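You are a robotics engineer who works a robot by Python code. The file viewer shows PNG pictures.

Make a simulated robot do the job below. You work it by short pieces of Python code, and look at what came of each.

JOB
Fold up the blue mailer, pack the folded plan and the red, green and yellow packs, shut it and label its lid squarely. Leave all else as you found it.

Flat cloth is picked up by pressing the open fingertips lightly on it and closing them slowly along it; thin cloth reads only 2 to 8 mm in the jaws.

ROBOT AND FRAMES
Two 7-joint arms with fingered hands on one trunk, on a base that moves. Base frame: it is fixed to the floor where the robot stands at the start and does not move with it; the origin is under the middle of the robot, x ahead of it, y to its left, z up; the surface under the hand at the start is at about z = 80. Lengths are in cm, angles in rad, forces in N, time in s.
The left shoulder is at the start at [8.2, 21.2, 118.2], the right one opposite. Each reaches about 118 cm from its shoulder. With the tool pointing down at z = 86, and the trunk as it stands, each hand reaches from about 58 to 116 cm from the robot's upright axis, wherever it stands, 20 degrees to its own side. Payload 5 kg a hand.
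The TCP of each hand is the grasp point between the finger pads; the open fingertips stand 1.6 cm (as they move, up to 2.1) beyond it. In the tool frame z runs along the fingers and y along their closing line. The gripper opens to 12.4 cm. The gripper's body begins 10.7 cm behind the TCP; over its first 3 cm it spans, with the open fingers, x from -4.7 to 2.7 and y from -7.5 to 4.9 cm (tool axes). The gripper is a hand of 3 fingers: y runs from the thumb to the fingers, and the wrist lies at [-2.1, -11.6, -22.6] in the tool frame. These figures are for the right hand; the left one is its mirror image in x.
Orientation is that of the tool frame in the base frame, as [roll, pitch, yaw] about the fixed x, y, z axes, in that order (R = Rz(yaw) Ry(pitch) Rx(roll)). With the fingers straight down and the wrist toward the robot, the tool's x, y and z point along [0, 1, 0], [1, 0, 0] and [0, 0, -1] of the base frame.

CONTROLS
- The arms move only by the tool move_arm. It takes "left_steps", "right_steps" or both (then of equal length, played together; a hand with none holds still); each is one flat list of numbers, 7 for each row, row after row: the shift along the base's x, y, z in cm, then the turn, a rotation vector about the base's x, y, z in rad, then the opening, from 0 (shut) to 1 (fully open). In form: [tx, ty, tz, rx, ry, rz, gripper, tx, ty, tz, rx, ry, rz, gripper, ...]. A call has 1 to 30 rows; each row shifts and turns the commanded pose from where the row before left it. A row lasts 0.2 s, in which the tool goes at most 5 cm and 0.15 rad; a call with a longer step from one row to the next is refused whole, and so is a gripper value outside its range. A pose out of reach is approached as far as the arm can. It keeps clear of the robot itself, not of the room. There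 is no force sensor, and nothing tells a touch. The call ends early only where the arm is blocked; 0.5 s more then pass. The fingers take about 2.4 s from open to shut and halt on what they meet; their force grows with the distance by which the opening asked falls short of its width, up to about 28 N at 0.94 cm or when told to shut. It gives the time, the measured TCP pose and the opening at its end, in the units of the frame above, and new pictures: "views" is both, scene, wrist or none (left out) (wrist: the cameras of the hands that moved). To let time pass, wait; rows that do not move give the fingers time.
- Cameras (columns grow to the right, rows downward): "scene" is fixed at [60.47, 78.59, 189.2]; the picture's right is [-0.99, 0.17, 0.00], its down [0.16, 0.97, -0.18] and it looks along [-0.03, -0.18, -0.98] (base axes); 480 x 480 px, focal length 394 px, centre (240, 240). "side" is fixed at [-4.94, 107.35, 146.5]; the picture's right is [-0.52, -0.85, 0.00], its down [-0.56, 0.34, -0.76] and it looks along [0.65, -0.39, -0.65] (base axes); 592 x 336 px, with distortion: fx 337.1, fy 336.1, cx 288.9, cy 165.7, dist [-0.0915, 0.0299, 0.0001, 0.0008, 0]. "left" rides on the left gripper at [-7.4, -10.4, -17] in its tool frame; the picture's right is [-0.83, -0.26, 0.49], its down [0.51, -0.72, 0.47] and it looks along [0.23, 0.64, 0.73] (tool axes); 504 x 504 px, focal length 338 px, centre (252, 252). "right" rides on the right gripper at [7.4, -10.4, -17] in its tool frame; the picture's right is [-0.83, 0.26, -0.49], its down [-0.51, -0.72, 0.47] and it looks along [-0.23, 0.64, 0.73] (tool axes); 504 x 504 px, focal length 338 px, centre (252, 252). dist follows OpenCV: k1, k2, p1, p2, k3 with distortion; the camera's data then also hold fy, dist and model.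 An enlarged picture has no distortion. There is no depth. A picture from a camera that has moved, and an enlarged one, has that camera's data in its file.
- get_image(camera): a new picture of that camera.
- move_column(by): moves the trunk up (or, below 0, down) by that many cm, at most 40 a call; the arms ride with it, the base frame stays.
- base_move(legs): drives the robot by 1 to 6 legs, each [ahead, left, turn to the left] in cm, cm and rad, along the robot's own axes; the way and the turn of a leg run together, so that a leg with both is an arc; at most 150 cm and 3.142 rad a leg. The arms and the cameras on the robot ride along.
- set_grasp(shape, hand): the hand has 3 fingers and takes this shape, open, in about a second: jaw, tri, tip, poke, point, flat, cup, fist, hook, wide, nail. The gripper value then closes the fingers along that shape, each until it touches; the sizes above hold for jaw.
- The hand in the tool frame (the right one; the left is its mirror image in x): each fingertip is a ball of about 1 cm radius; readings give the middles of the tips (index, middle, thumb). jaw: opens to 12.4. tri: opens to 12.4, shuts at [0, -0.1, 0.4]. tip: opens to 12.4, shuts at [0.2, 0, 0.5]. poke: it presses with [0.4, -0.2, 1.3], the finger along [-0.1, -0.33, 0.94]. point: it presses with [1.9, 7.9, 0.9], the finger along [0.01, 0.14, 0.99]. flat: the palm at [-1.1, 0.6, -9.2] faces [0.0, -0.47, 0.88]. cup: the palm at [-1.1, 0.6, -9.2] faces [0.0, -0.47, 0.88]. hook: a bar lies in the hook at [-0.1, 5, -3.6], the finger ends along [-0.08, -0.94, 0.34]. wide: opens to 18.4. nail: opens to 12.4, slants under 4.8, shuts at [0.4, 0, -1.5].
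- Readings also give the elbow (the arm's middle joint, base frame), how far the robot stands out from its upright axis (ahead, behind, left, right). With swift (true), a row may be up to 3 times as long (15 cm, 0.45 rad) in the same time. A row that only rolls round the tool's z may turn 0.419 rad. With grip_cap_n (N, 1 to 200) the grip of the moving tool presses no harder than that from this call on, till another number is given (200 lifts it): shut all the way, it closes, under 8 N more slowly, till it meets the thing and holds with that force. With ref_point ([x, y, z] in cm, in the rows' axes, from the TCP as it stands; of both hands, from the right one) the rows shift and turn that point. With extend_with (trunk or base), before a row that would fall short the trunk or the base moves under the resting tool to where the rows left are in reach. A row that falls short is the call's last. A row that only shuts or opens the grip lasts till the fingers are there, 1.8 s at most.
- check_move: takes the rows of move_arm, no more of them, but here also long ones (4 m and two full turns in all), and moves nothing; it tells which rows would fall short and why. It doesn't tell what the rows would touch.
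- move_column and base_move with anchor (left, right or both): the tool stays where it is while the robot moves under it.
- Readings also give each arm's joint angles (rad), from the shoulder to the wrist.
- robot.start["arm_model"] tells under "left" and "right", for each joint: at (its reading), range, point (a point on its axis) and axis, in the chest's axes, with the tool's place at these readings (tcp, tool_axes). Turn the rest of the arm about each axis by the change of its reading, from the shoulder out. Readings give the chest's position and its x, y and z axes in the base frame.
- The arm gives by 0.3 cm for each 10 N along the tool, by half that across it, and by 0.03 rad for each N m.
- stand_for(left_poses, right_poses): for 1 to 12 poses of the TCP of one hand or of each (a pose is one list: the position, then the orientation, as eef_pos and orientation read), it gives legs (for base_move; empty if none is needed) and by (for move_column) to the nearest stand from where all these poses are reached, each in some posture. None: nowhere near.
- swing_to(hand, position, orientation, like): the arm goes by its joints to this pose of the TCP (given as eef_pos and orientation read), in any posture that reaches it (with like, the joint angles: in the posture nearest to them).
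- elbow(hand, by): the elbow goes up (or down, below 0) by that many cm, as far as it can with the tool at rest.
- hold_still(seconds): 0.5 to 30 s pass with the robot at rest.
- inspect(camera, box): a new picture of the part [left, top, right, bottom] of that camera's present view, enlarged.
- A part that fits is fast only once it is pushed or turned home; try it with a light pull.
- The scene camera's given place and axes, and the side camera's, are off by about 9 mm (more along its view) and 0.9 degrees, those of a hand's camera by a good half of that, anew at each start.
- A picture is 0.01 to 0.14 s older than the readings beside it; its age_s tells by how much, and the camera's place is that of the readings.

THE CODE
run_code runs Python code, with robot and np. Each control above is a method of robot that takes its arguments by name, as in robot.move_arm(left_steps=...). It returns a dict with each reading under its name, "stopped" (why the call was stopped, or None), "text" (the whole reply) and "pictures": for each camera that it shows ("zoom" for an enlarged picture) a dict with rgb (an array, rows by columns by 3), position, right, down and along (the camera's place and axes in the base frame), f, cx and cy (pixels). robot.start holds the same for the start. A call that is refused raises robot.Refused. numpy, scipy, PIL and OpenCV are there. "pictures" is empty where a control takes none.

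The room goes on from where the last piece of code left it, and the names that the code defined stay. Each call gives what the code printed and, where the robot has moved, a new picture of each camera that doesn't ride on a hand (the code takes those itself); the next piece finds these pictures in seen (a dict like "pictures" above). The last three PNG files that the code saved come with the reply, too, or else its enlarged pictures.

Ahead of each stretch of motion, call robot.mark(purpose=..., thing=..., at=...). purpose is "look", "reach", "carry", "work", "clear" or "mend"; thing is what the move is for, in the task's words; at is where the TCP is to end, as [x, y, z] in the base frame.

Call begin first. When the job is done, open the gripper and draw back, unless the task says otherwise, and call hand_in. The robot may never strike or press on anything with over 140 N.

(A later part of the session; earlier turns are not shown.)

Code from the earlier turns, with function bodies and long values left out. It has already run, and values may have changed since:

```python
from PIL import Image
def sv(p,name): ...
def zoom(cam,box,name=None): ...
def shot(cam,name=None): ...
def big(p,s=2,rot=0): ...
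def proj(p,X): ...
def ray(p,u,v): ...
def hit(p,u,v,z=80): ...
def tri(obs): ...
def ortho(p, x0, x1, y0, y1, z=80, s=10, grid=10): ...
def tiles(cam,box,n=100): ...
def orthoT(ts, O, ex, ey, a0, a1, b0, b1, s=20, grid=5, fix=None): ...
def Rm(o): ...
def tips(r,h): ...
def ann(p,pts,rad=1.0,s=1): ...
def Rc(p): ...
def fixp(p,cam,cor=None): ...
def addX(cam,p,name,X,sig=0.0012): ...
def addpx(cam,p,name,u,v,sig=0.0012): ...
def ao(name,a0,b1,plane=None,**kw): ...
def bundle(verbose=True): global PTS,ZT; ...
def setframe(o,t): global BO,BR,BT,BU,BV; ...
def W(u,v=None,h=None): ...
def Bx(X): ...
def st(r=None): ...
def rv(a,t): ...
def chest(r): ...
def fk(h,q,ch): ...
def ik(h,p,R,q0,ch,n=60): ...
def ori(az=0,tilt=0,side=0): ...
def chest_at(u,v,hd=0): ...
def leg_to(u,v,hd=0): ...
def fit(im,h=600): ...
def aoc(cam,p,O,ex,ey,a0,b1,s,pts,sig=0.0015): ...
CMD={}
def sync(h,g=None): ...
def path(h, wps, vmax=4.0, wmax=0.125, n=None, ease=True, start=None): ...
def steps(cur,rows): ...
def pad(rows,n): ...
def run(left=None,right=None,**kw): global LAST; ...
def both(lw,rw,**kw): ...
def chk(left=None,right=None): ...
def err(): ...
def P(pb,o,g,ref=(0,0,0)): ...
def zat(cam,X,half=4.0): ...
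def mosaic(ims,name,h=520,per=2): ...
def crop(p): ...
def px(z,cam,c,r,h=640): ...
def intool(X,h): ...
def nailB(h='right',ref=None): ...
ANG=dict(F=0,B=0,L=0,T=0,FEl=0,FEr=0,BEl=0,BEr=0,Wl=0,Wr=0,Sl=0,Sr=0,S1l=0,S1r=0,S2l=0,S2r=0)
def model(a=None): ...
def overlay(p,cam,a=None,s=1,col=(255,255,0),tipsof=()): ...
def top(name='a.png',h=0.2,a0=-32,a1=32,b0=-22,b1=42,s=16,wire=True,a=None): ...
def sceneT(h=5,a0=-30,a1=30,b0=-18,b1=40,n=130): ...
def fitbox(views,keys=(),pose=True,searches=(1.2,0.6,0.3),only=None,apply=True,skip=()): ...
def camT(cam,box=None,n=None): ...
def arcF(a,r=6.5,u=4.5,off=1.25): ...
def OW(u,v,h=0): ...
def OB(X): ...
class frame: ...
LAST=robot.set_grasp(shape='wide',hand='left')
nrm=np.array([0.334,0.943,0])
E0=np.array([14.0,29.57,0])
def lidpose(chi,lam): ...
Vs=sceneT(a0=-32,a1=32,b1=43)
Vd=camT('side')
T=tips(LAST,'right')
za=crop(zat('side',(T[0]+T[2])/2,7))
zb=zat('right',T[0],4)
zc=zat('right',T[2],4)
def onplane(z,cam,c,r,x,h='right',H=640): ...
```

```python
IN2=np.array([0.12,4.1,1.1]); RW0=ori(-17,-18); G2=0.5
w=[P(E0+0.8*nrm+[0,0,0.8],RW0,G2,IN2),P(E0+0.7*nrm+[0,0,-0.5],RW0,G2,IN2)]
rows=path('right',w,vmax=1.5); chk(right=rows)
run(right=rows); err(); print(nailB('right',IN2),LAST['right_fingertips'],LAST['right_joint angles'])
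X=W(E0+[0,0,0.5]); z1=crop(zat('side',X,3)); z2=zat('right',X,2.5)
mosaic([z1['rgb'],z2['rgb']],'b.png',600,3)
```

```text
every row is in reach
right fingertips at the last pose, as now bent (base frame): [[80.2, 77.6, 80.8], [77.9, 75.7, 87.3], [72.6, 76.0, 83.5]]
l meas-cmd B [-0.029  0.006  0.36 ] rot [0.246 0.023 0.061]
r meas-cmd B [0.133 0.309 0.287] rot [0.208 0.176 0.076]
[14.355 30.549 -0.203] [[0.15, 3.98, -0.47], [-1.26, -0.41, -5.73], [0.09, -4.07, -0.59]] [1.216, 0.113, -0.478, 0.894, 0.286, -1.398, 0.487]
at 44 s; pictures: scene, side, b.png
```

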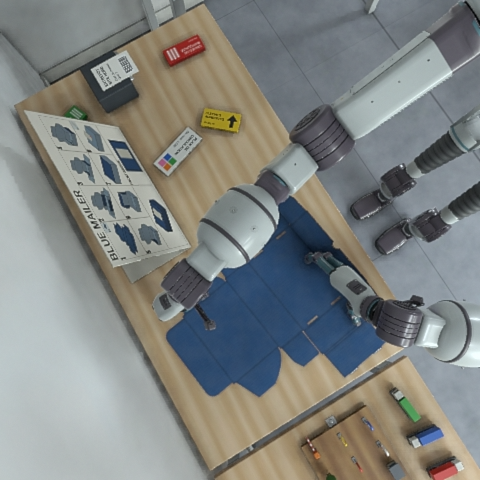

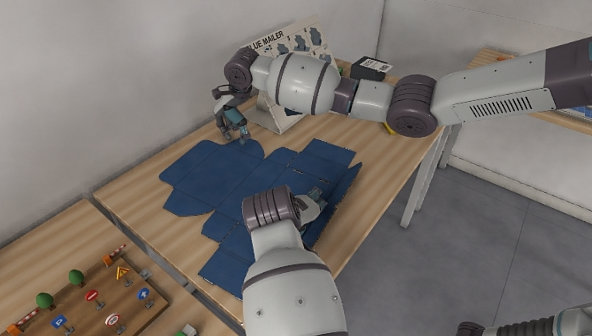

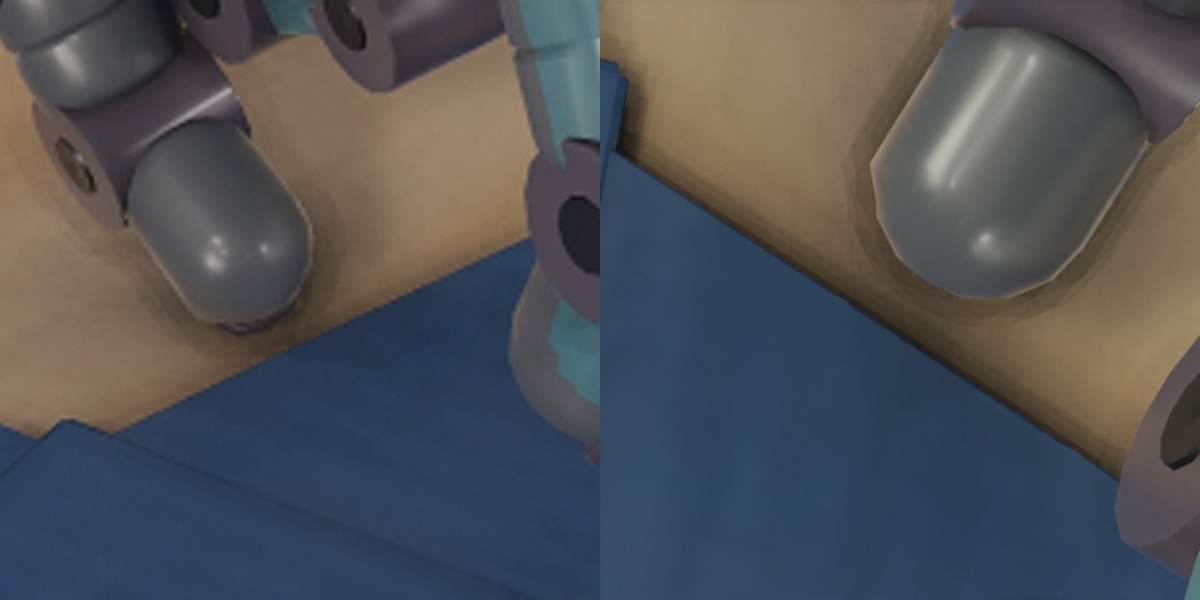

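```python
robot.mark(purpose='work',thing='lid of the mailer',at=W(14,25,5).tolist())
E1=E0-0.85*nrm
rows=path('right',[P(E1+[0,0,-0.45],RW0,G2,IN2)],vmax=0.5)
R2=E1[1]-15.72
def lp(h,dr):
    r=R2-dr; a=np.arcsin(max(0,h+0.2)/r); R=BR@rv([1,0,0],max(0,a-np.radians(15)))@BR.T@RW0
    return P((E1[0],15.72+r*np.cos(a),h),R,G2,IN2)
rows+=[lp(h,dr) for h,dr in((-0.15,.1),(0.2,.2),(0.7,.32),(1.3,.44),(2.0,.54),(2.8,.62),(3.6,.68),(4.2,.72))]
run(right=rows); err(); print(nailB('right',IN2),LAST['right_fingertips'])
X=W(nailB('right',IN2))
mosaic([zoom('side',[150,90,330,230])['rgb'],zat('right',X,3)['rgb']],'b.png',600,3)
```

```text
l meas-cmd B [ 0.018 -0.157  0.34 ] rot [ 0.251  0.078 -0.096]
r meas-cmd B [0.032 0.183 0.093] rot [-0.074 -0.224  0.22 ]
[13.742 27.421  4.292] [[0.19, 3.47, -0.34], [-1.26, -0.41, -5.73], [0.13, -4.15, -0.46]]
at 47 s; pictures: scene, side, b.png
```

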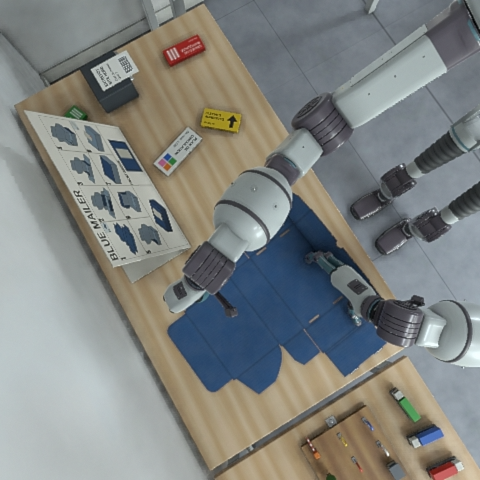

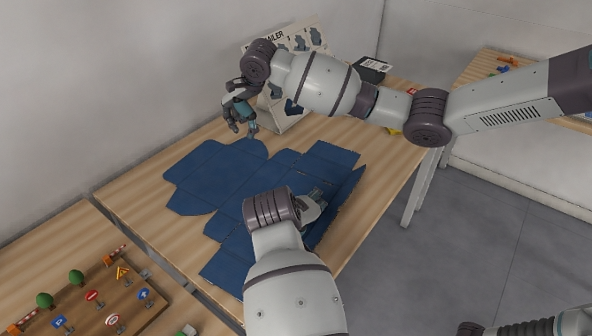

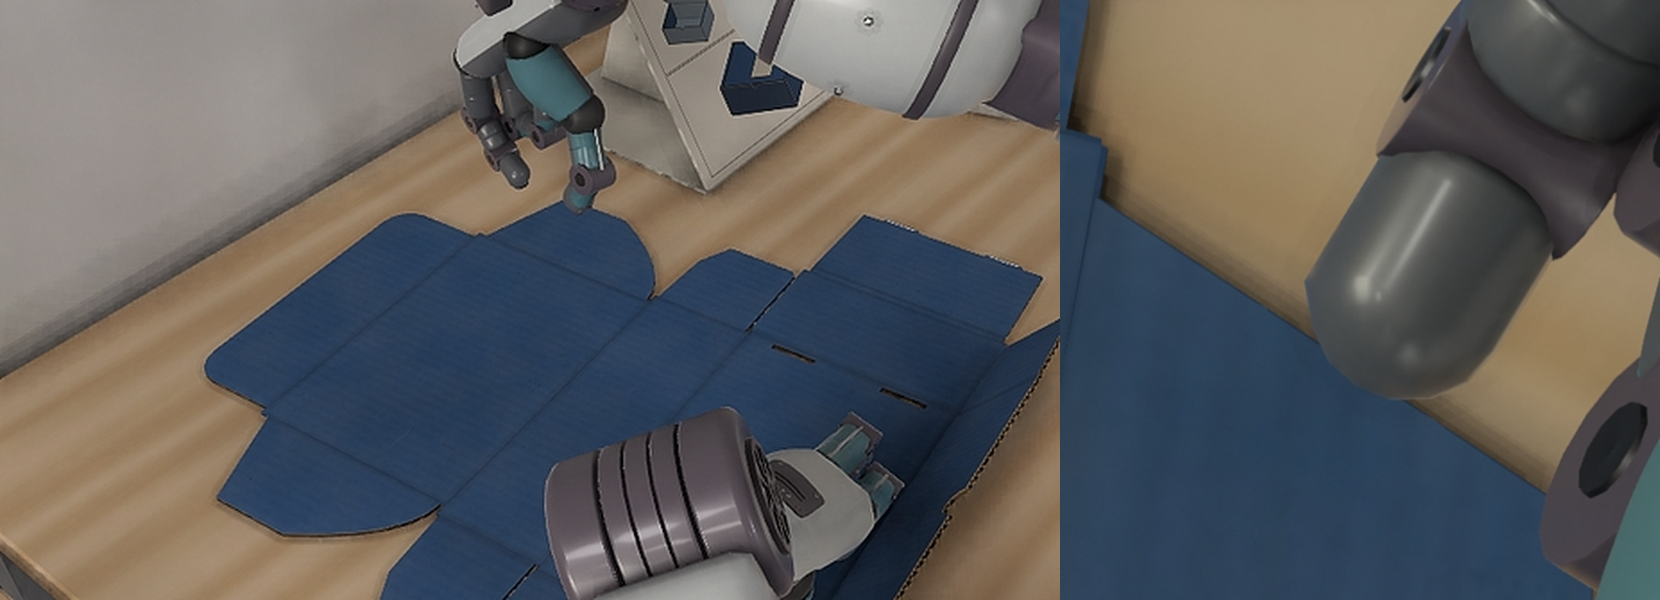

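```python
Vs=sceneT(a0=-32,a1=32,b1=43); Vd=camT('side')
x=fitbox(Vs,skip=('F','FEl','FEr'),searches=(2,1.2,0.6,0.3)); print('at contact dv',x[1]+14*np.radians(x[2]),'du',x[0]-29.6*np.radians(x[2]))
fitbox(Vs+Vd,keys=('B','L','Wr','Wl','T'),pose=False,skip=('F','FEl','FEr'),apply=False)
fitbox(Vs+Vd,keys=('F',),pose=False,only=('F','FEl','FEr'))
st(); print(OB(BO),np.degrees(BT))
a=zoom('side',[215,125,285,165]); b=zoom('side',[150,150,250,220])
mosaic([a['rgb'],b['rgb']],'a.png',560,1)
```

```text
fit n 186 med 0.02 d [-0.124 -0.878 -1.498] {} sd [0.018 0.012 0.041]
at contact dv -1.2441728361833526 du 0.6494271651813985
fit n 356 med 0.032 d [ 0.001 -0.    -0.   ] {'B': (np.float64(1.3), np.float64(0.3)), 'L': (np.float64(-1.6), np.float64(0.5)), 'Wr': (np.float64(1.0), np.float64(0.6)), 'Wl': (np.float64(0.1), np.float64(0.6)), 'T': (np.float64(-0.3), np.float64(0.6))} sd [0.001 0.001 0.001]
fit n 96 med 0.019 d [-0. -0. -0.] {'F': (np.float64(52.5), np.float64(0.1))} sd [0.001 0.001 0.001]
l tcpB [-8.472 -4.542 -0.56 ] gap 18.39 wide q [ 0.613  0.583 -0.609  1.962  1.005 -1.201 -0.948] elbB [-50.624 -38.641  13.52 ]
   tipsB [[1.42, -6.63, 1.21], [1.74, -4.27, 1.75], [-18.81, -4.18, 1.25]]
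r tcpB [12.299 24.969  6.24 ] gap 6.06 nail q [ 1.11   0.19  -0.489  1.218  0.279 -1.487  0.565] elbB [ 24.963 -23.344  21.14 ]
   tipsB [[13.01, 28.36, 5.83], [13.87, 25.4, 11.89], [11.17, 21.18, 7.58]]
t 47.1 stopped None trunk [-50.6, 5.7] base [-11.94, 52.01, 0.401]
[ 2.144 -6.147  0.   ] 27.52739380315982
at 47 s; pictures: a.png
```

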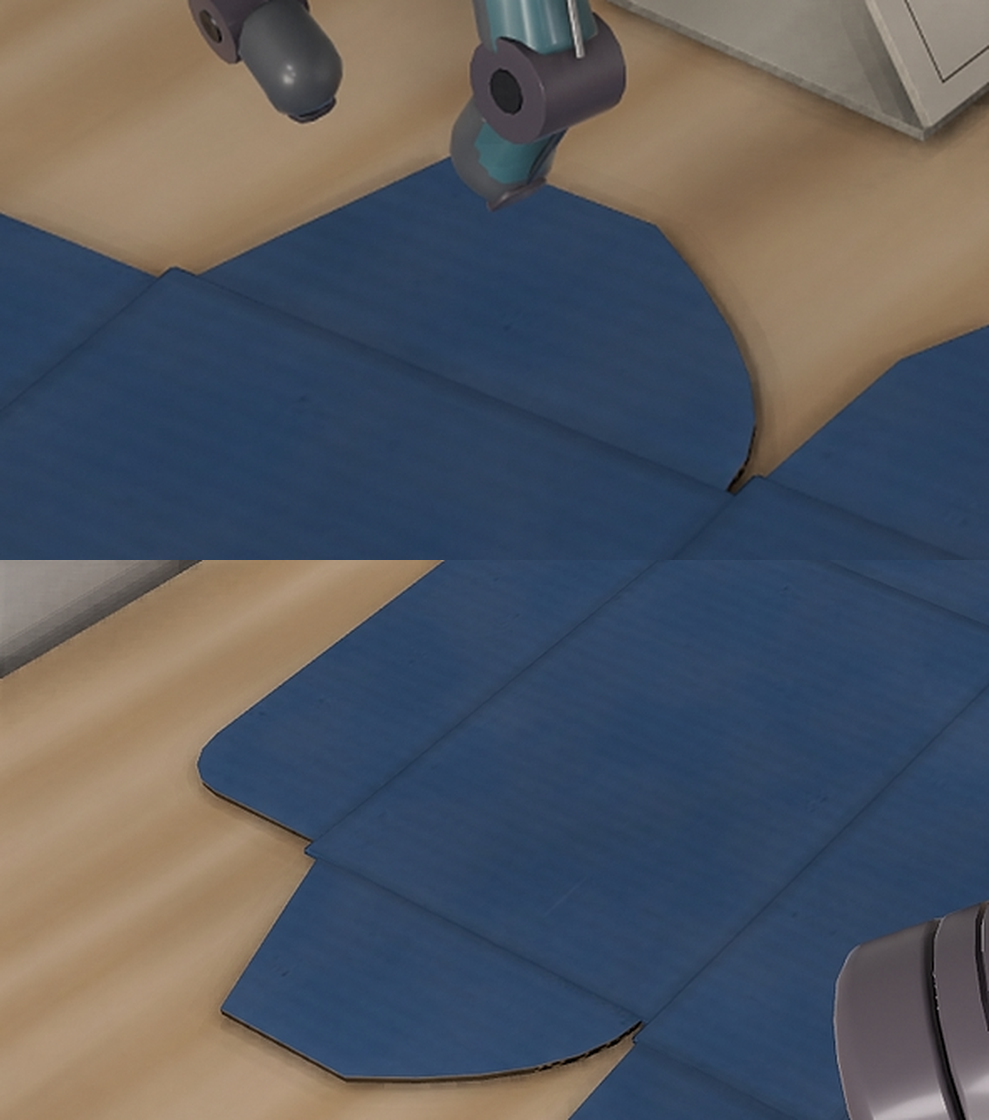

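```python
c=CMD['left']
def wallpose(a,r,u=-3.0,side=0,g=0.25,dn=0):
    # tool z along the front wall toward its crease, wall angle a
    R=BR@rv([1,0,0],np.radians(90-a))@BR.T@ori(0,0,side); A=np.radians(a)
    return P((u,-7.88-r*np.cos(A)+dn*np.sin(A),0.1+r*np.sin(A)+dn*np.cos(A)),R,g)
lw=[(c[0]+W(0,1,4)-W(0,0,0),c[1],0.8),P((-7,-4.5,11),(-70,4,10),0.45),wallpose(70,11.5,side=-15)]
rows=path('left',lw); chk(left=rows); print(Bx(lw[-1][0]+lw[-1][1]@[2.1,-11.6,-22.6]))
robot.mark(purpose='reach',thing='front wall of the mailer',at=wallpose(70,5.2)[0].tolist())
run(left=rows); st(); print(LAST['left_fingertips'])
ANG['F']=68
Vs=sceneT(a0=-32,a1=32,b1=43); Vd=camT('side')
fitbox(Vs,skip=('F','FEl','FEr'))
fitbox(Vs+Vd+camT('left'),keys=('F',),pose=False,only=('F','FEl','FEr'),searches=(1.5,0.8,0.4))
mosaic([overlay(shot('left'),'left',s=2),top(None,a0=-24,a1=24,b0=-26,b1=22)],'a.png',640)
```

```text
every row is in reach
left fingertips at the last pose, as now bent (base frame): [[41.5, 75.9, 96.1], [40.7, 78.1, 95.6], [24.2, 67.8, 89.1]]
[-10.878 -29.994  26.942]
l tcpB [ -3.106 -11.771  10.64 ] gap 4.49 wide q [ 0.143  0.19  -0.529  2.421 -0.311 -1.215  0.672] elbB [-35.004 -60.145   5.34 ]
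   tipsB [[-2.31, -8.77, 11.48], [-4.44, -8.48, 10.86], [-3.01, -14.82, 9.11]]
r tcpB [12.216 25.114  5.95 ] gap 6.11 nail q [ 1.11   0.188 -0.489  1.215  0.281 -1.485  0.564] elbB [ 24.894 -23.736  20.85 ]
   tipsB [[13.13, 28.99, 5.31], [13.81, 25.57, 11.59], [11.12, 21.38, 7.3]]
t 50.8 stopped None trunk [-50.6, 5.7] base [-11.93, 52.01, 0.401]
[[-0.71, 3.11, 0.42], [1.52, 3.17, 0.53], [0.02, -3.39, 0.42]]
fit n 193 med 0.027 d [ 0.003  0.027 -0.04 ] {} sd [0.019 0.013 0.041]
fit n 183 med 0.093 d [0.    0.001 0.   ] {'F': (np.float64(53.2), np.float64(0.1))} sd [0.001 0.001 0.001]
at 51 s; pictures: scene, side, a.png
```

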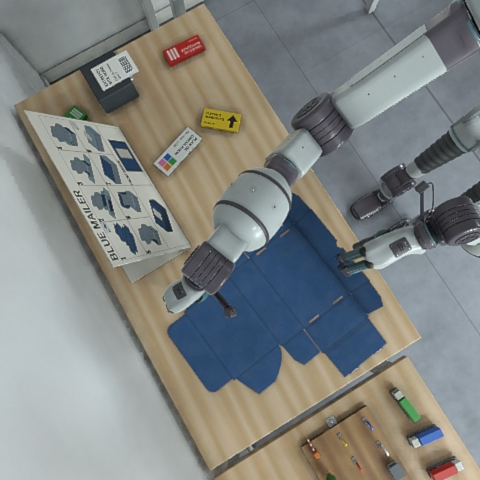

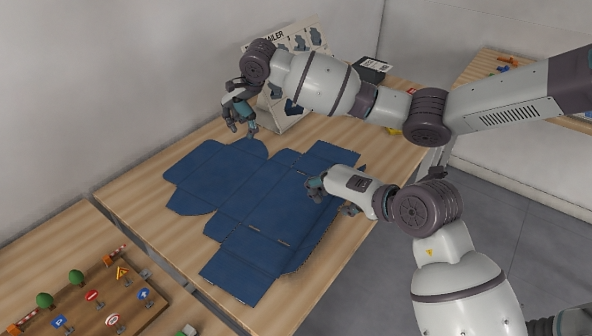

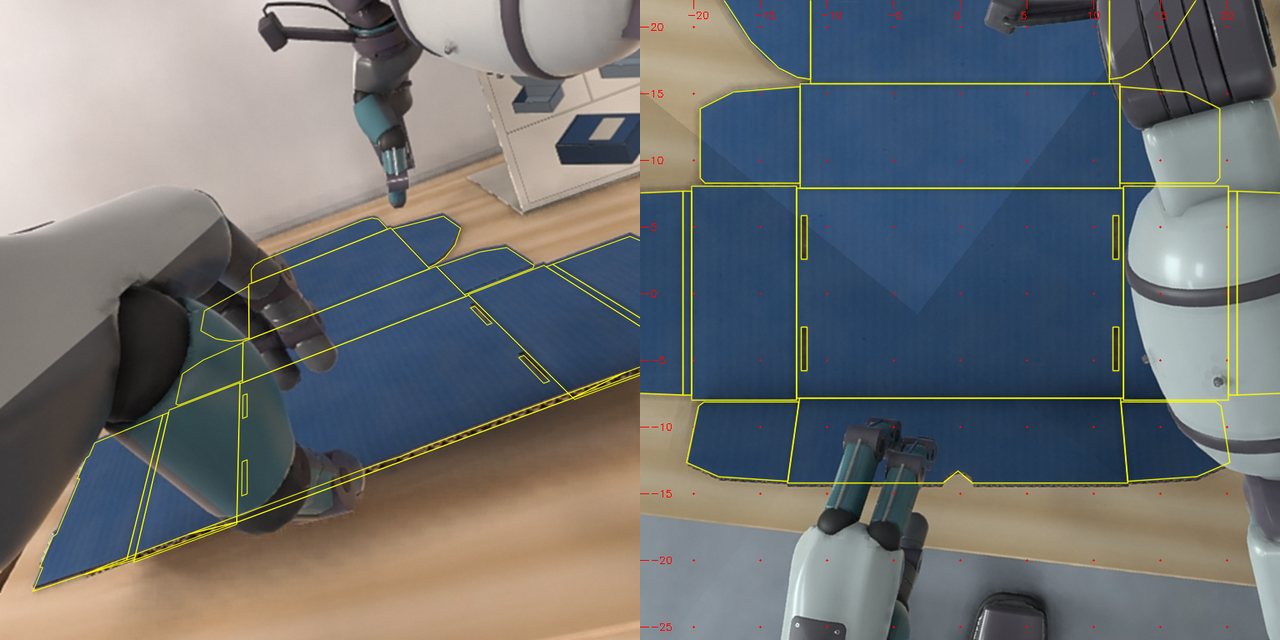

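```python
ANG['F']=52.5
w=[wallpose(58,9,side=-20,g=0.22),wallpose(56,5.5,side=-20,g=0.2)]
rows=path('left',w,vmax=2.5); rows+=[(rows[-1][0],rows[-1][1],0.0)]
arc=[wallpose(a,5.5,side=-20,g=0) for a in np.linspace(59,140,13)]
chk(left=rows+arc)
run(left=rows); st(); print(LAST['left_fingertips']); err()
T=tips(LAST,'left')
mosaic([crop(zat('side',T[0]+[0,0,1.5],9))['rgb'],zat('left',T[0],6)['rgb']],'a.png',600)
```

```text
every row is in reach
left fingertips at the last pose, as now bent (base frame): [[42.9, 75.9, 81.0], [41.4, 77.6, 80.4], [38.7, 74.6, 85.9]]
l tcpB [ -3.003 -11.029   4.77 ] gap 0.01 wide q [-0.024  0.243 -0.485  2.255 -0.504 -0.648  0.857] elbB [-37.865 -67.571   6.91 ]
   tipsB [[-2.16, -10.46, 4.86], [-4.3, -9.94, 4.33], [-2.99, -11.9, 3.84]]
r tcpB [12.212 24.996  6.09 ] gap 6.11 nail q [ 1.11   0.188 -0.489  1.215  0.281 -1.485  0.564] elbB [ 24.908 -23.747  20.85 ]
   tipsB [[13.12, 28.87, 5.46], [13.8, 25.44, 11.73], [11.11, 21.26, 7.43]]
t 54.5 stopped None trunk [-50.6, 5.7] base [-11.93, 52.01, 0.401]
[[-0.71, 0.52, 0.51], [1.55, 0.66, 0.47], [0.09, -1.24, 0.27]]
l meas-cmd B [-0.003 -0.073  0.11 ] rot [-0.189 -0.108  0.08 ]
r meas-cmd B [-0.039  0.23  -0.057] rot [-0.258 -0.055  0.227]
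at 54 s; pictures: scene, side, a.png
```

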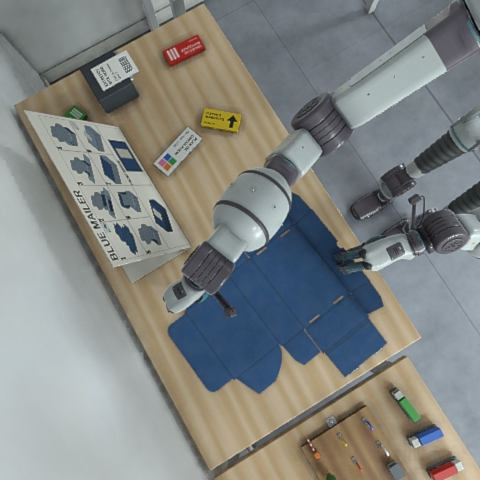

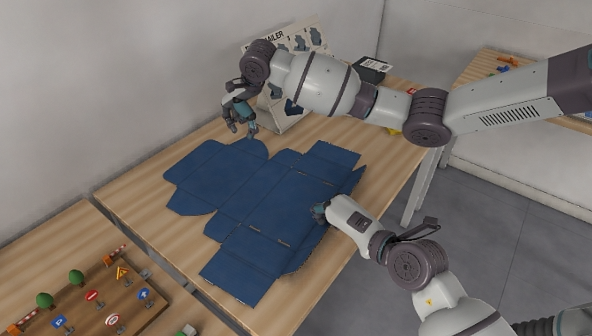

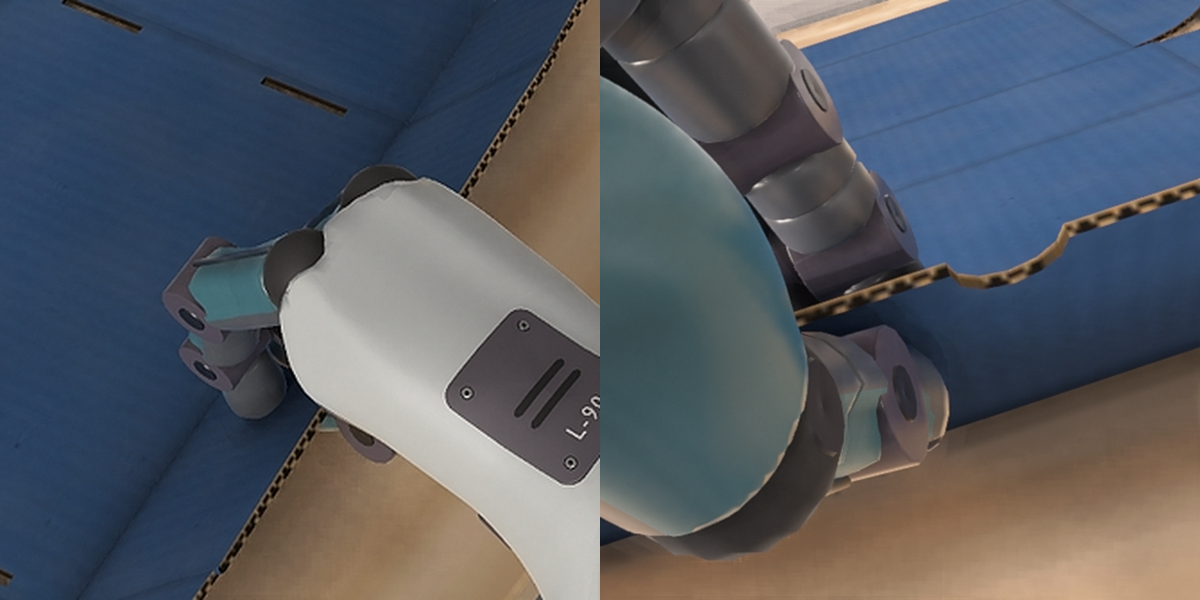

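```python
robot.mark(purpose='work',thing='front wall of the mailer',at=arc[-1][0].tolist())
run(left=arc); st(); err()
ANG['F']=130
Vs=sceneT(a0=-32,a1=32,b1=43)
fitbox(Vs,skip=('F','FEl','FEr'),searches=(2,1.2,0.6,0.3))
mosaic([overlay(crop(zoom('side',[230,140,390,300])),'side',s=2),overlay(shot('left'),'left',s=2),top(None,a0=-24,a1=24,b0=-20,b1=22)],'a.png',600,3)
```

```text
l tcpB [-2.969 -3.64   3.78 ] gap 0.01 wide q [ 0.805  0.271 -0.506  1.674  0.848 -1.923  1.014] elbB [-36.473 -30.273  12.26 ]
   tipsB [[-2.04, -3.57, 3.37], [-4.24, -4.03, 2.81], [-2.9, -4.7, 4.61]]
r tcpB [12.189 24.996  6.06 ] gap 6.11 nail q [ 1.112  0.19  -0.489  1.216  0.279 -1.487  0.564] elbB [ 24.865 -23.33   20.99 ]
   tipsB [[13.1, 28.87, 5.43], [13.78, 25.44, 11.7], [11.09, 21.26, 7.4]]
t 57.5 stopped None trunk [-50.6, 5.7] base [-11.93, 52.01, 0.401]
l meas-cmd B [0.031 0.026 0.145] rot [-0.09   0.014  0.127]
r meas-cmd B [-0.061  0.23  -0.087] rot [-0.258 -0.055  0.227]
fit n 220 med 0.028 d [-0.107  0.02  -0.291] {} sd [0.018 0.011 0.039]
at 58 s; pictures: scene, side, a.png
```

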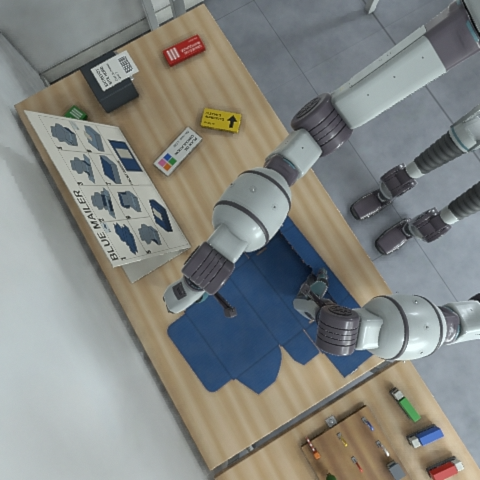

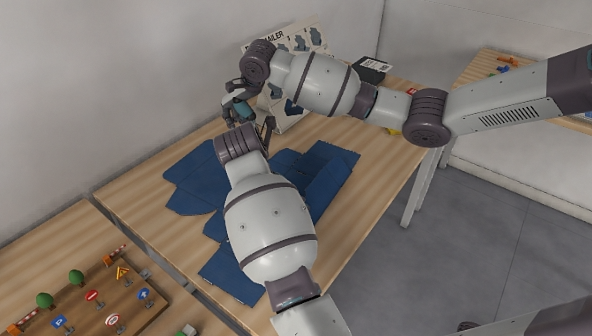

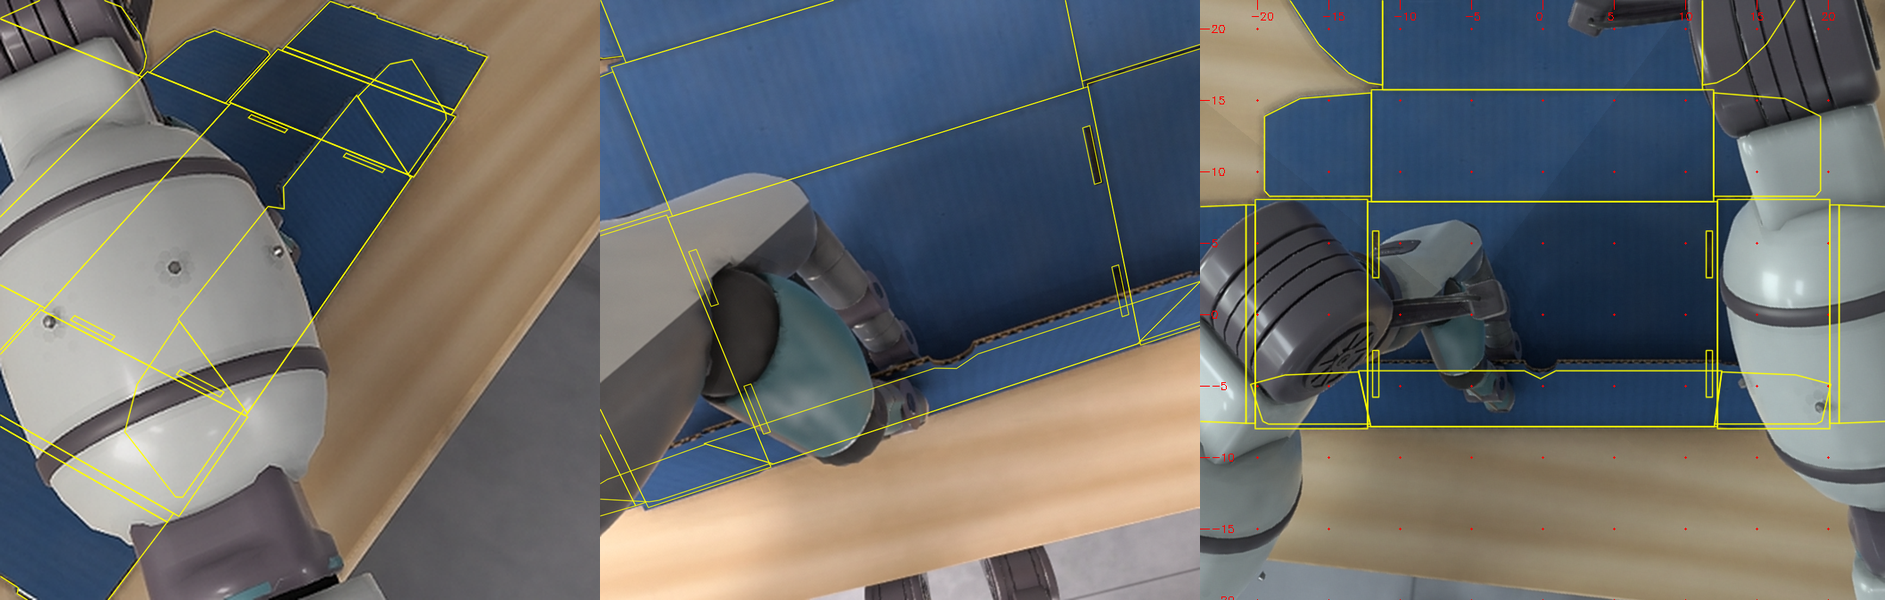

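```python
LAST=robot.hold_still(seconds=5)
TG=(OW(3,-11.5),np.radians(23.0)); F0=(BO.copy(),BT)
def mixframe(a,b,t): return (a[0]*(1-t)+b[0]*t,a[1]*(1-t)+b[1]*t)
def roll(pose,rho,lift,piv=(0,0,0)):
    Rr=BR@rv([0,-1,0],np.radians(rho))@BR.T; c=W(piv)
    return (c+Rr@(pose[0]-c)+[0,0,lift],Rr@pose[1],pose[2])
rows=[]
for t in np.linspace(0,1,13)[1:]:
    with frame(*mixframe(F0,TG,t*t*(3-2*t))):
        p=wallpose(140-68*t,5.5,u=-2.9,side=-20,g=0); rows.append((p[0]+[0,0,0.3*t],p[1],0))
setframe(*TG); BO[2]=79.9; ANG['F']=72
LP=wallpose(72,5.5,u=-2.9,side=-20,g=0)
rows+=[roll(LP,9*t,0.3+3.2*t) for t in(0.15,0.4,0.65,0.88,1)]
IB=np.array([0.1,4.9,0.15]); G3=0.62
rr=path('right',[P((14.8,33.2,4.5),(-8,-34),G3,IB),P((14.8,33.2,2.3),(-5,-40),G3,IB)],n=12)
chk(left=rows,right=rr)
robot.mark(purpose='work',thing='blue mailer: tip it up to reach under the lid',at=rows[-1][0].tolist())
run(left=rows,right=rr); st(); err(); print(LAST['right_fingertips'])
mosaic([zoom('side',[150,90,400,290])['rgb'],shot('right')['rgb']],'a.png',640)
```

```text
every row is in reach
left fingertips at the last pose, as now bent (base frame): [[31.3, 71.0, 88.3], [30.9, 73.0, 87.3], [29.6, 71.1, 87.5]]
right fingertips at the last pose, as now bent (base frame): [[77.0, 71.3, 83.1], [77.5, 70.0, 90.1], [71.2, 69.4, 88.5]]
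l tcpB [-3.705 -9.677  8.47 ] gap 0.01 wide q [ 0.286  0.684 -0.749  2.417 -0.182 -0.977  1.29 ] elbB [-51.989 -50.768  13.37 ]
   tipsB [[-2.85, -9.07, 8.46], [-4.9, -8.68, 7.48], [-3.78, -10.6, 7.9]]
r tcpB [14.56  29.718  5.65 ] gap 7.37 nail q [ 1.374  0.126 -0.459  0.641  0.471 -1.672  0.251] elbB [23.004 -8.663 31.1  ]
   tipsB [[14.76, 33.09, 2.11], [16.12, 32.97, 10.3], [14.2, 25.74, 8.6]]
t 66.3 stopped None trunk [-50.6, 5.7] base [-11.93, 52.01, 0.401]
l meas-cmd B [-0.007 -0.098  0.158] rot [-0.01  -0.037 -0.25 ]
r meas-cmd B [-0.021  0.17   0.085] rot [-0.016  0.116  0.003]
[[0.09, 4.86, 0.54], [-1.26, -0.41, -5.73], [0.02, -4.96, 0.31]]
at 66 s; pictures: scene, side, a.png
```

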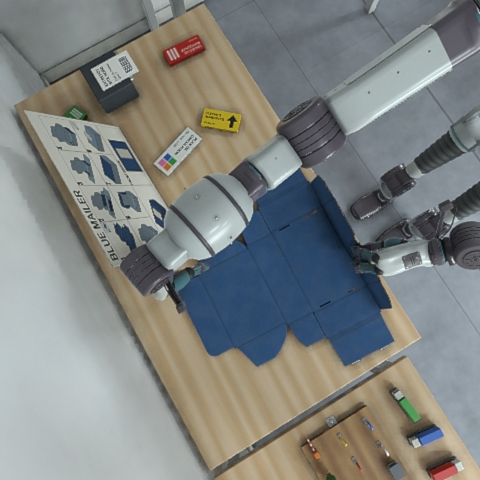

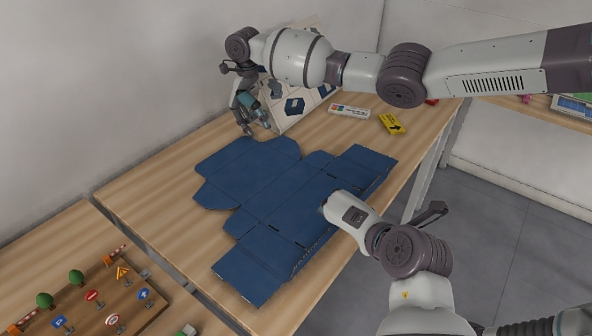

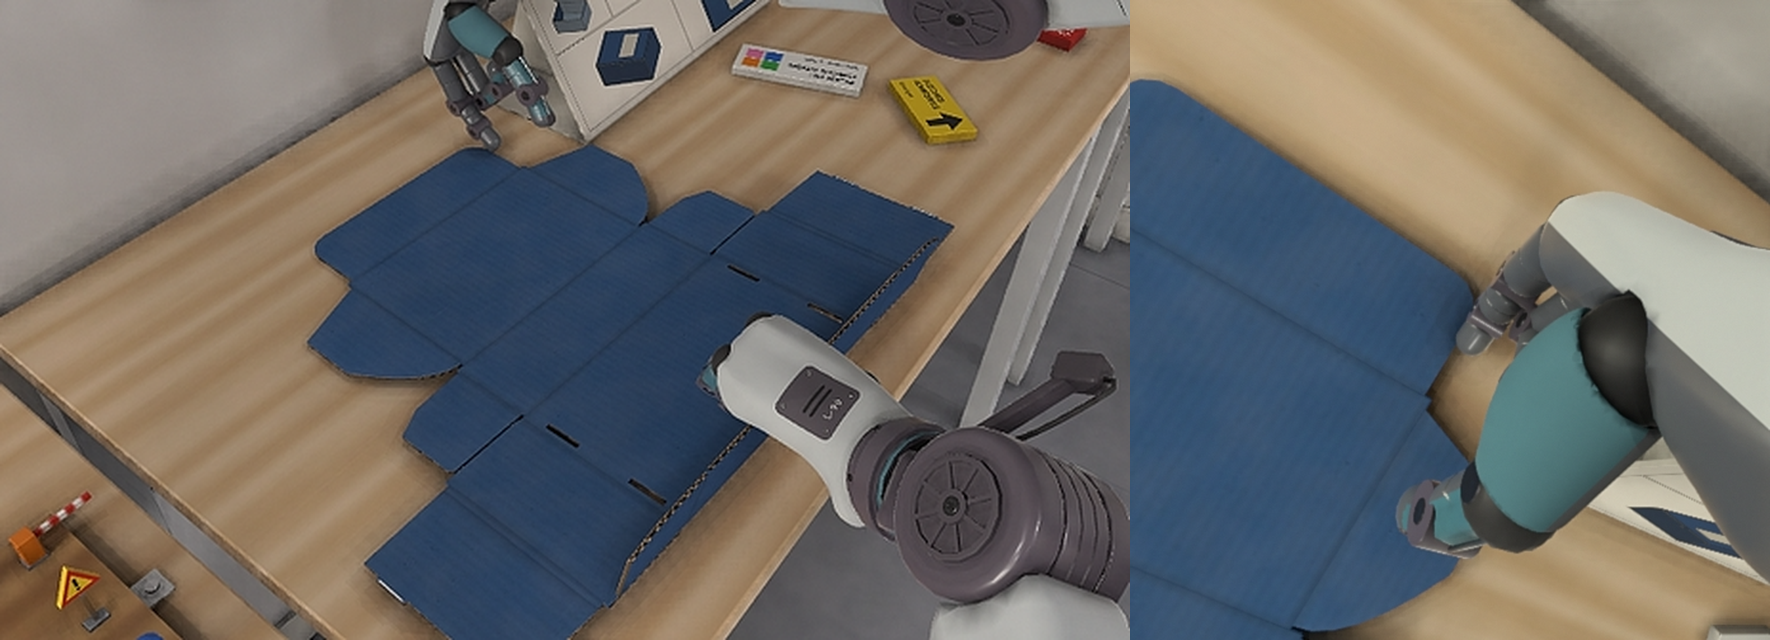

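```python
za=crop(zoom('side',[215,115,315,185])); zb=zoom('right',[130,230,330,430]); zc=zat('scene',W(14,27,3),11)
mosaic([za['rgb'],zb['rgb'],zc['rgb']],'a.png',600,3)
```

```text
at 66 s; pictures: a.png
```

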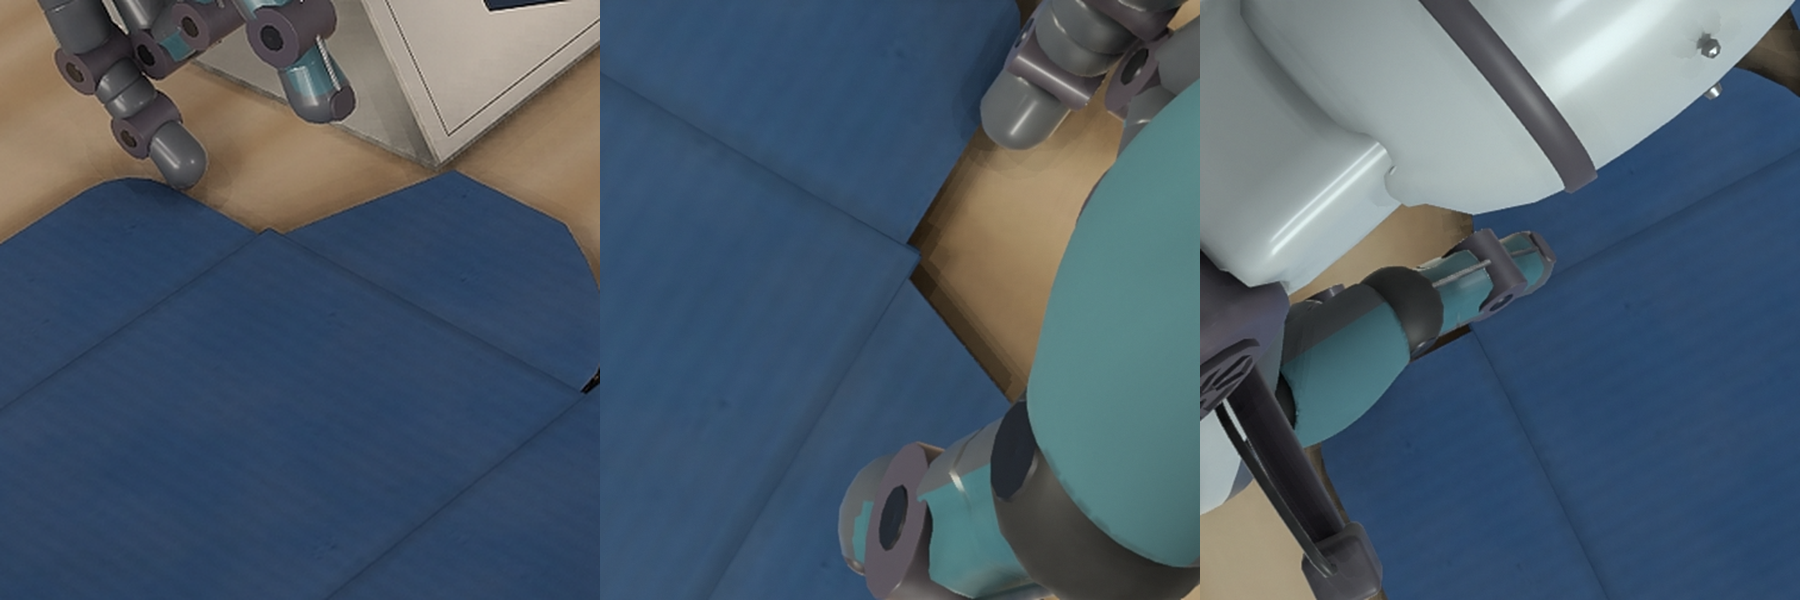

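```python
X,e=tri([px(za,'side',270,228,600),px(zb,'right',322,254,600)]); print(Bx(X),e)
X,e=tri([px(za,'side',270,228,600),px(zb,'right',322,254,600),px(zc,'scene',270,328,600)]); print(Bx(X),e)
za=zoom('side',[190,120,410,300]); zb=zoom('scene',[190,160,410,380]); zc=shot('left')
Image.fromarray(fit(za['rgb'],800)).save('a.png'); mosaic([zb['rgb'],zc['rgb']],'b.png',800)
```

```text
[14.474 28.493  1.078] [0.06502846284012041, 0.0650284628401316]
[14.329 28.562  1.17 ] [0.10870053710966492, 0.18604209908445732, 0.25270783038614214]
at 66 s; pictures: a.png, b.png
```

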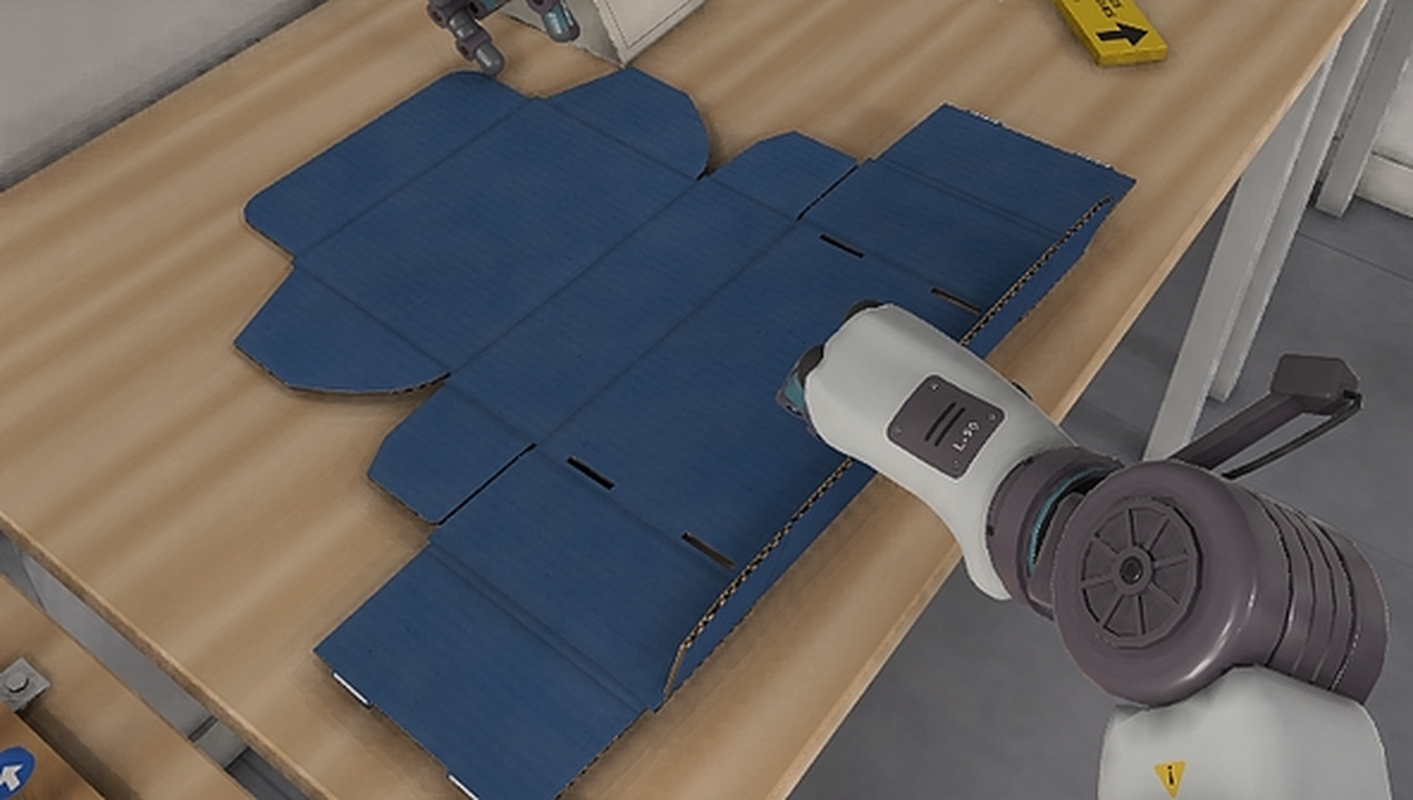

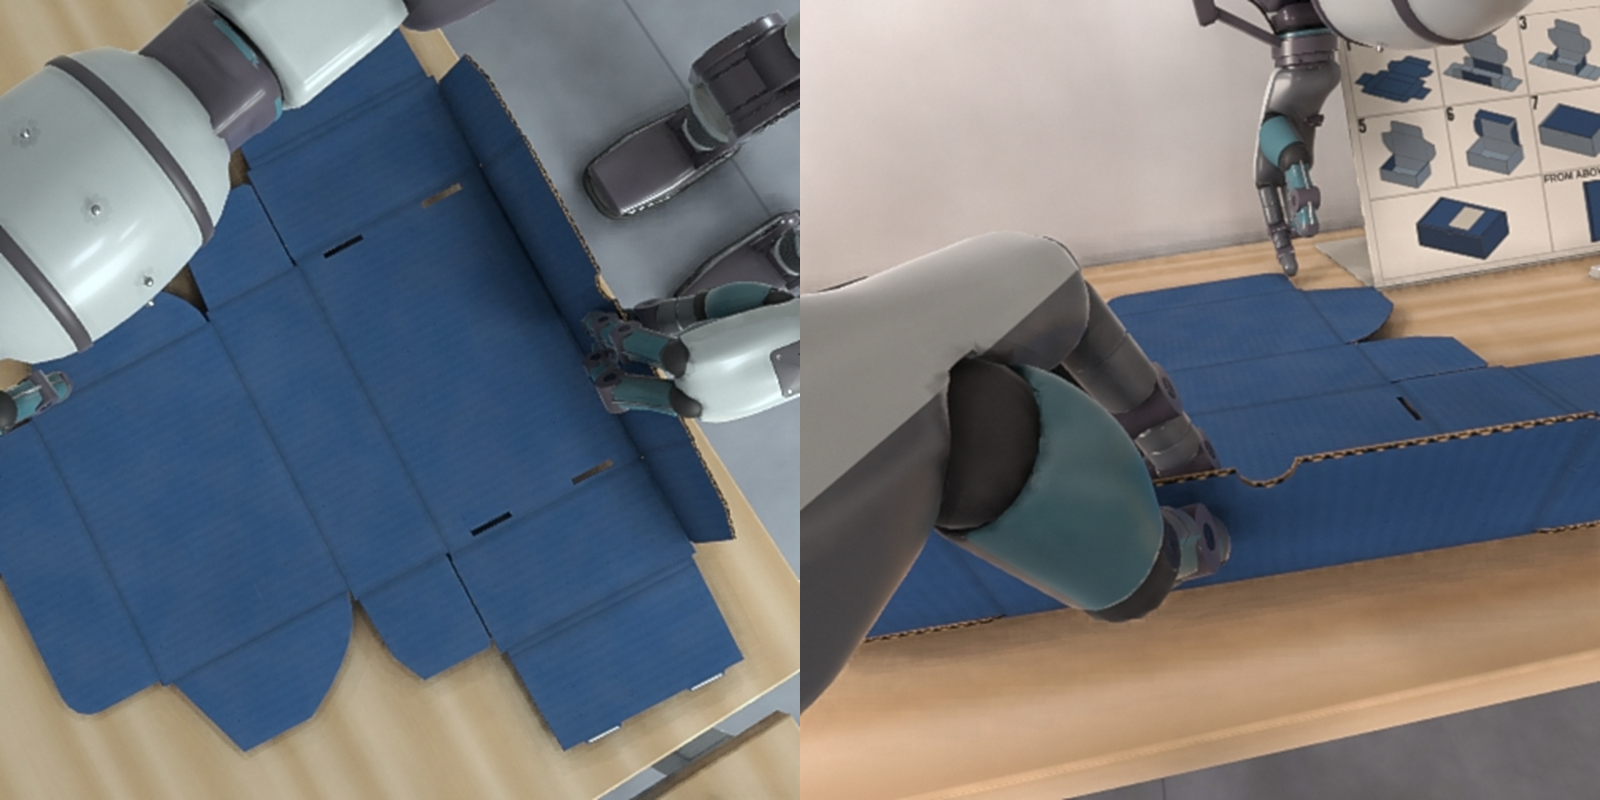

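```python
def fit6(views,keys,x0,searches=(3,2,1.2,0.6,0.3),skip=(),pri=0.003):
    # pose: du,dv,yaw,dh,roll(right up),pitch(front up) about the front crease's middle
    global model
    m0=model
    def m(a=None):
        a=dict(a or {}); d={k:a.pop(k,ANG.get(k,0)) for k in('dh','roll','pitch')}
        R=rv([0,-1,0],np.radians(d['roll']))@rv([-1,0,0],np.radians(d['pitch'])); c=np.array([0,-7.88,0])
        return {n:(p-c)@R.T+c+[0,0,d['dh']] for n,p in m0(a).items()}
    old=dict(ANG); ANG.update(x0); model=m
    try: x=fitbox(views,keys=keys,searches=searches,skip=skip); M=m()
    finally: model=m0
    res={k:ANG[k] for k in keys}
    for k in('dh','roll','pitch'): ANG.pop(k,None)
    return res,M
TGk=(BO.copy(),BT)
setframe(W(-0.6,-0.8,0),BT-np.radians(6)); BO[2]=79.9
Vs=sceneT(a0=-32,a1=32,b1=43); Vd=camT('side',[180,120,420,330]); Vl=camT('left'); Vr=camT('right')
res,M=fit6(Vs+Vd+Vl+Vr,('dh','roll','pitch','F','B','L','Sl','Sr'),dict(dh=3.3,roll=2,pitch=4,F=70,B=0,L=0))
print({n:M[n].round(1).tolist() for n in('Wr','L','BEr','S2r','S2l')}); print(OB(BO),np.degrees(BT)); st()
```

```text
fit n 770 med 0.041 d [ 0.787 -0.361  0.177] {'dh': (np.float64(2.7), np.float64(0.0)), 'roll': (np.float64(1.4), np.float64(0.1)), 'pitch': (np.float64(4.5), np.float64(0.1)), 'F': (np.float64(46.3), np.float64(0.3)), 'B': (np.float64(3.2), np.float64(0.5)), 'L': (np.float64(-1.2), np.float64(0.5)), 'Sl': (np.float64(1.0), np.float64(0.2)), 'Sr': (np.float64(0.8), np.float64(0.2))} sd [0.013 0.01  0.026]
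{'Wr': [[11.2, 16.0, 1.7], [12.2, 16.2, 1.7], [13.6, 16.9, 1.7], [15.7, 18.9, 1.6], [18.1, 22.5, 1.5], [18.1, 28.1, 1.3], [11.3, 30.5, 1.0]], 'L': [[-11.2, 15.7, 1.1], [-11.2, 31.1, 0.4], [11.3, 31.1, 1.0], [11.2, 15.7, 1.7]], 'BEr': [[12.0, 8.2, 1.9], [19.2, 8.2, 2.0], [19.5, 8.6, 2.0], [19.5, 13.8, 1.9], [17.0, 15.1, 1.8], [12.0, 15.5, 1.7]], 'S2r': [[20.8, -7.6, 3.4], [28.4, -7.3, 3.7], [28.4, -5.6, 3.6], [28.7, -5.4, 3.6], [28.7, -2.9, 3.4], [28.4, -2.8, 3.3], [28.4, 2.8, 2.9], [28.7, 2.9, 2.9], [28.7, 5.4, 2.7], [28.4, 5.6, 2.7], [28.4, 7.3, 2.5], [20.8, 7.6, 2.2]], 'S2l': [[-20.8, -7.6, 2.4], [-28.4, -7.3, 2.4], [-28.4, -5.6, 2.2], [-28.7, -5.4, 2.2], [-28.7, -2.9, 2.0], [-28.4, -2.8, 2.0], [-28.4, 2.8, 1.6], [-28.7, 2.9, 1.6], [-28.7, 5.4, 1.4], [-28.4, 5.6, 1.4], [-28.3, 7.3, 1.2], [-20.8, 7.6, 1.2]]}
[  3.13  -12.743   0.   ] 17.177111500663017
l tcpB [-2.975 -8.784  8.47 ] gap 0.01 wide q [ 0.286  0.684 -0.749  2.417 -0.182 -0.977  1.29 ] elbB [-46.841 -54.561  13.37 ]
   tipsB [[-2.19, -8.09, 8.46], [-4.27, -7.91, 7.48], [-2.95, -9.71, 7.9]]
r tcpB [11.199 32.261  5.65 ] gap 7.37 nail q [ 1.374  0.126 -0.459  0.641  0.471 -1.672  0.251] elbB [23.494 -5.065 31.1  ]
   tipsB [[11.05, 35.63, 2.11], [12.42, 35.65, 10.3], [11.24, 28.26, 8.6]]
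t 66.3 stopped None trunk [-50.6, 5.7] base [-11.93, 52.01, 0.401]
at 66 s; pictures: 549_zoom.png, 550_zoom.png, 551_zoom.png
```

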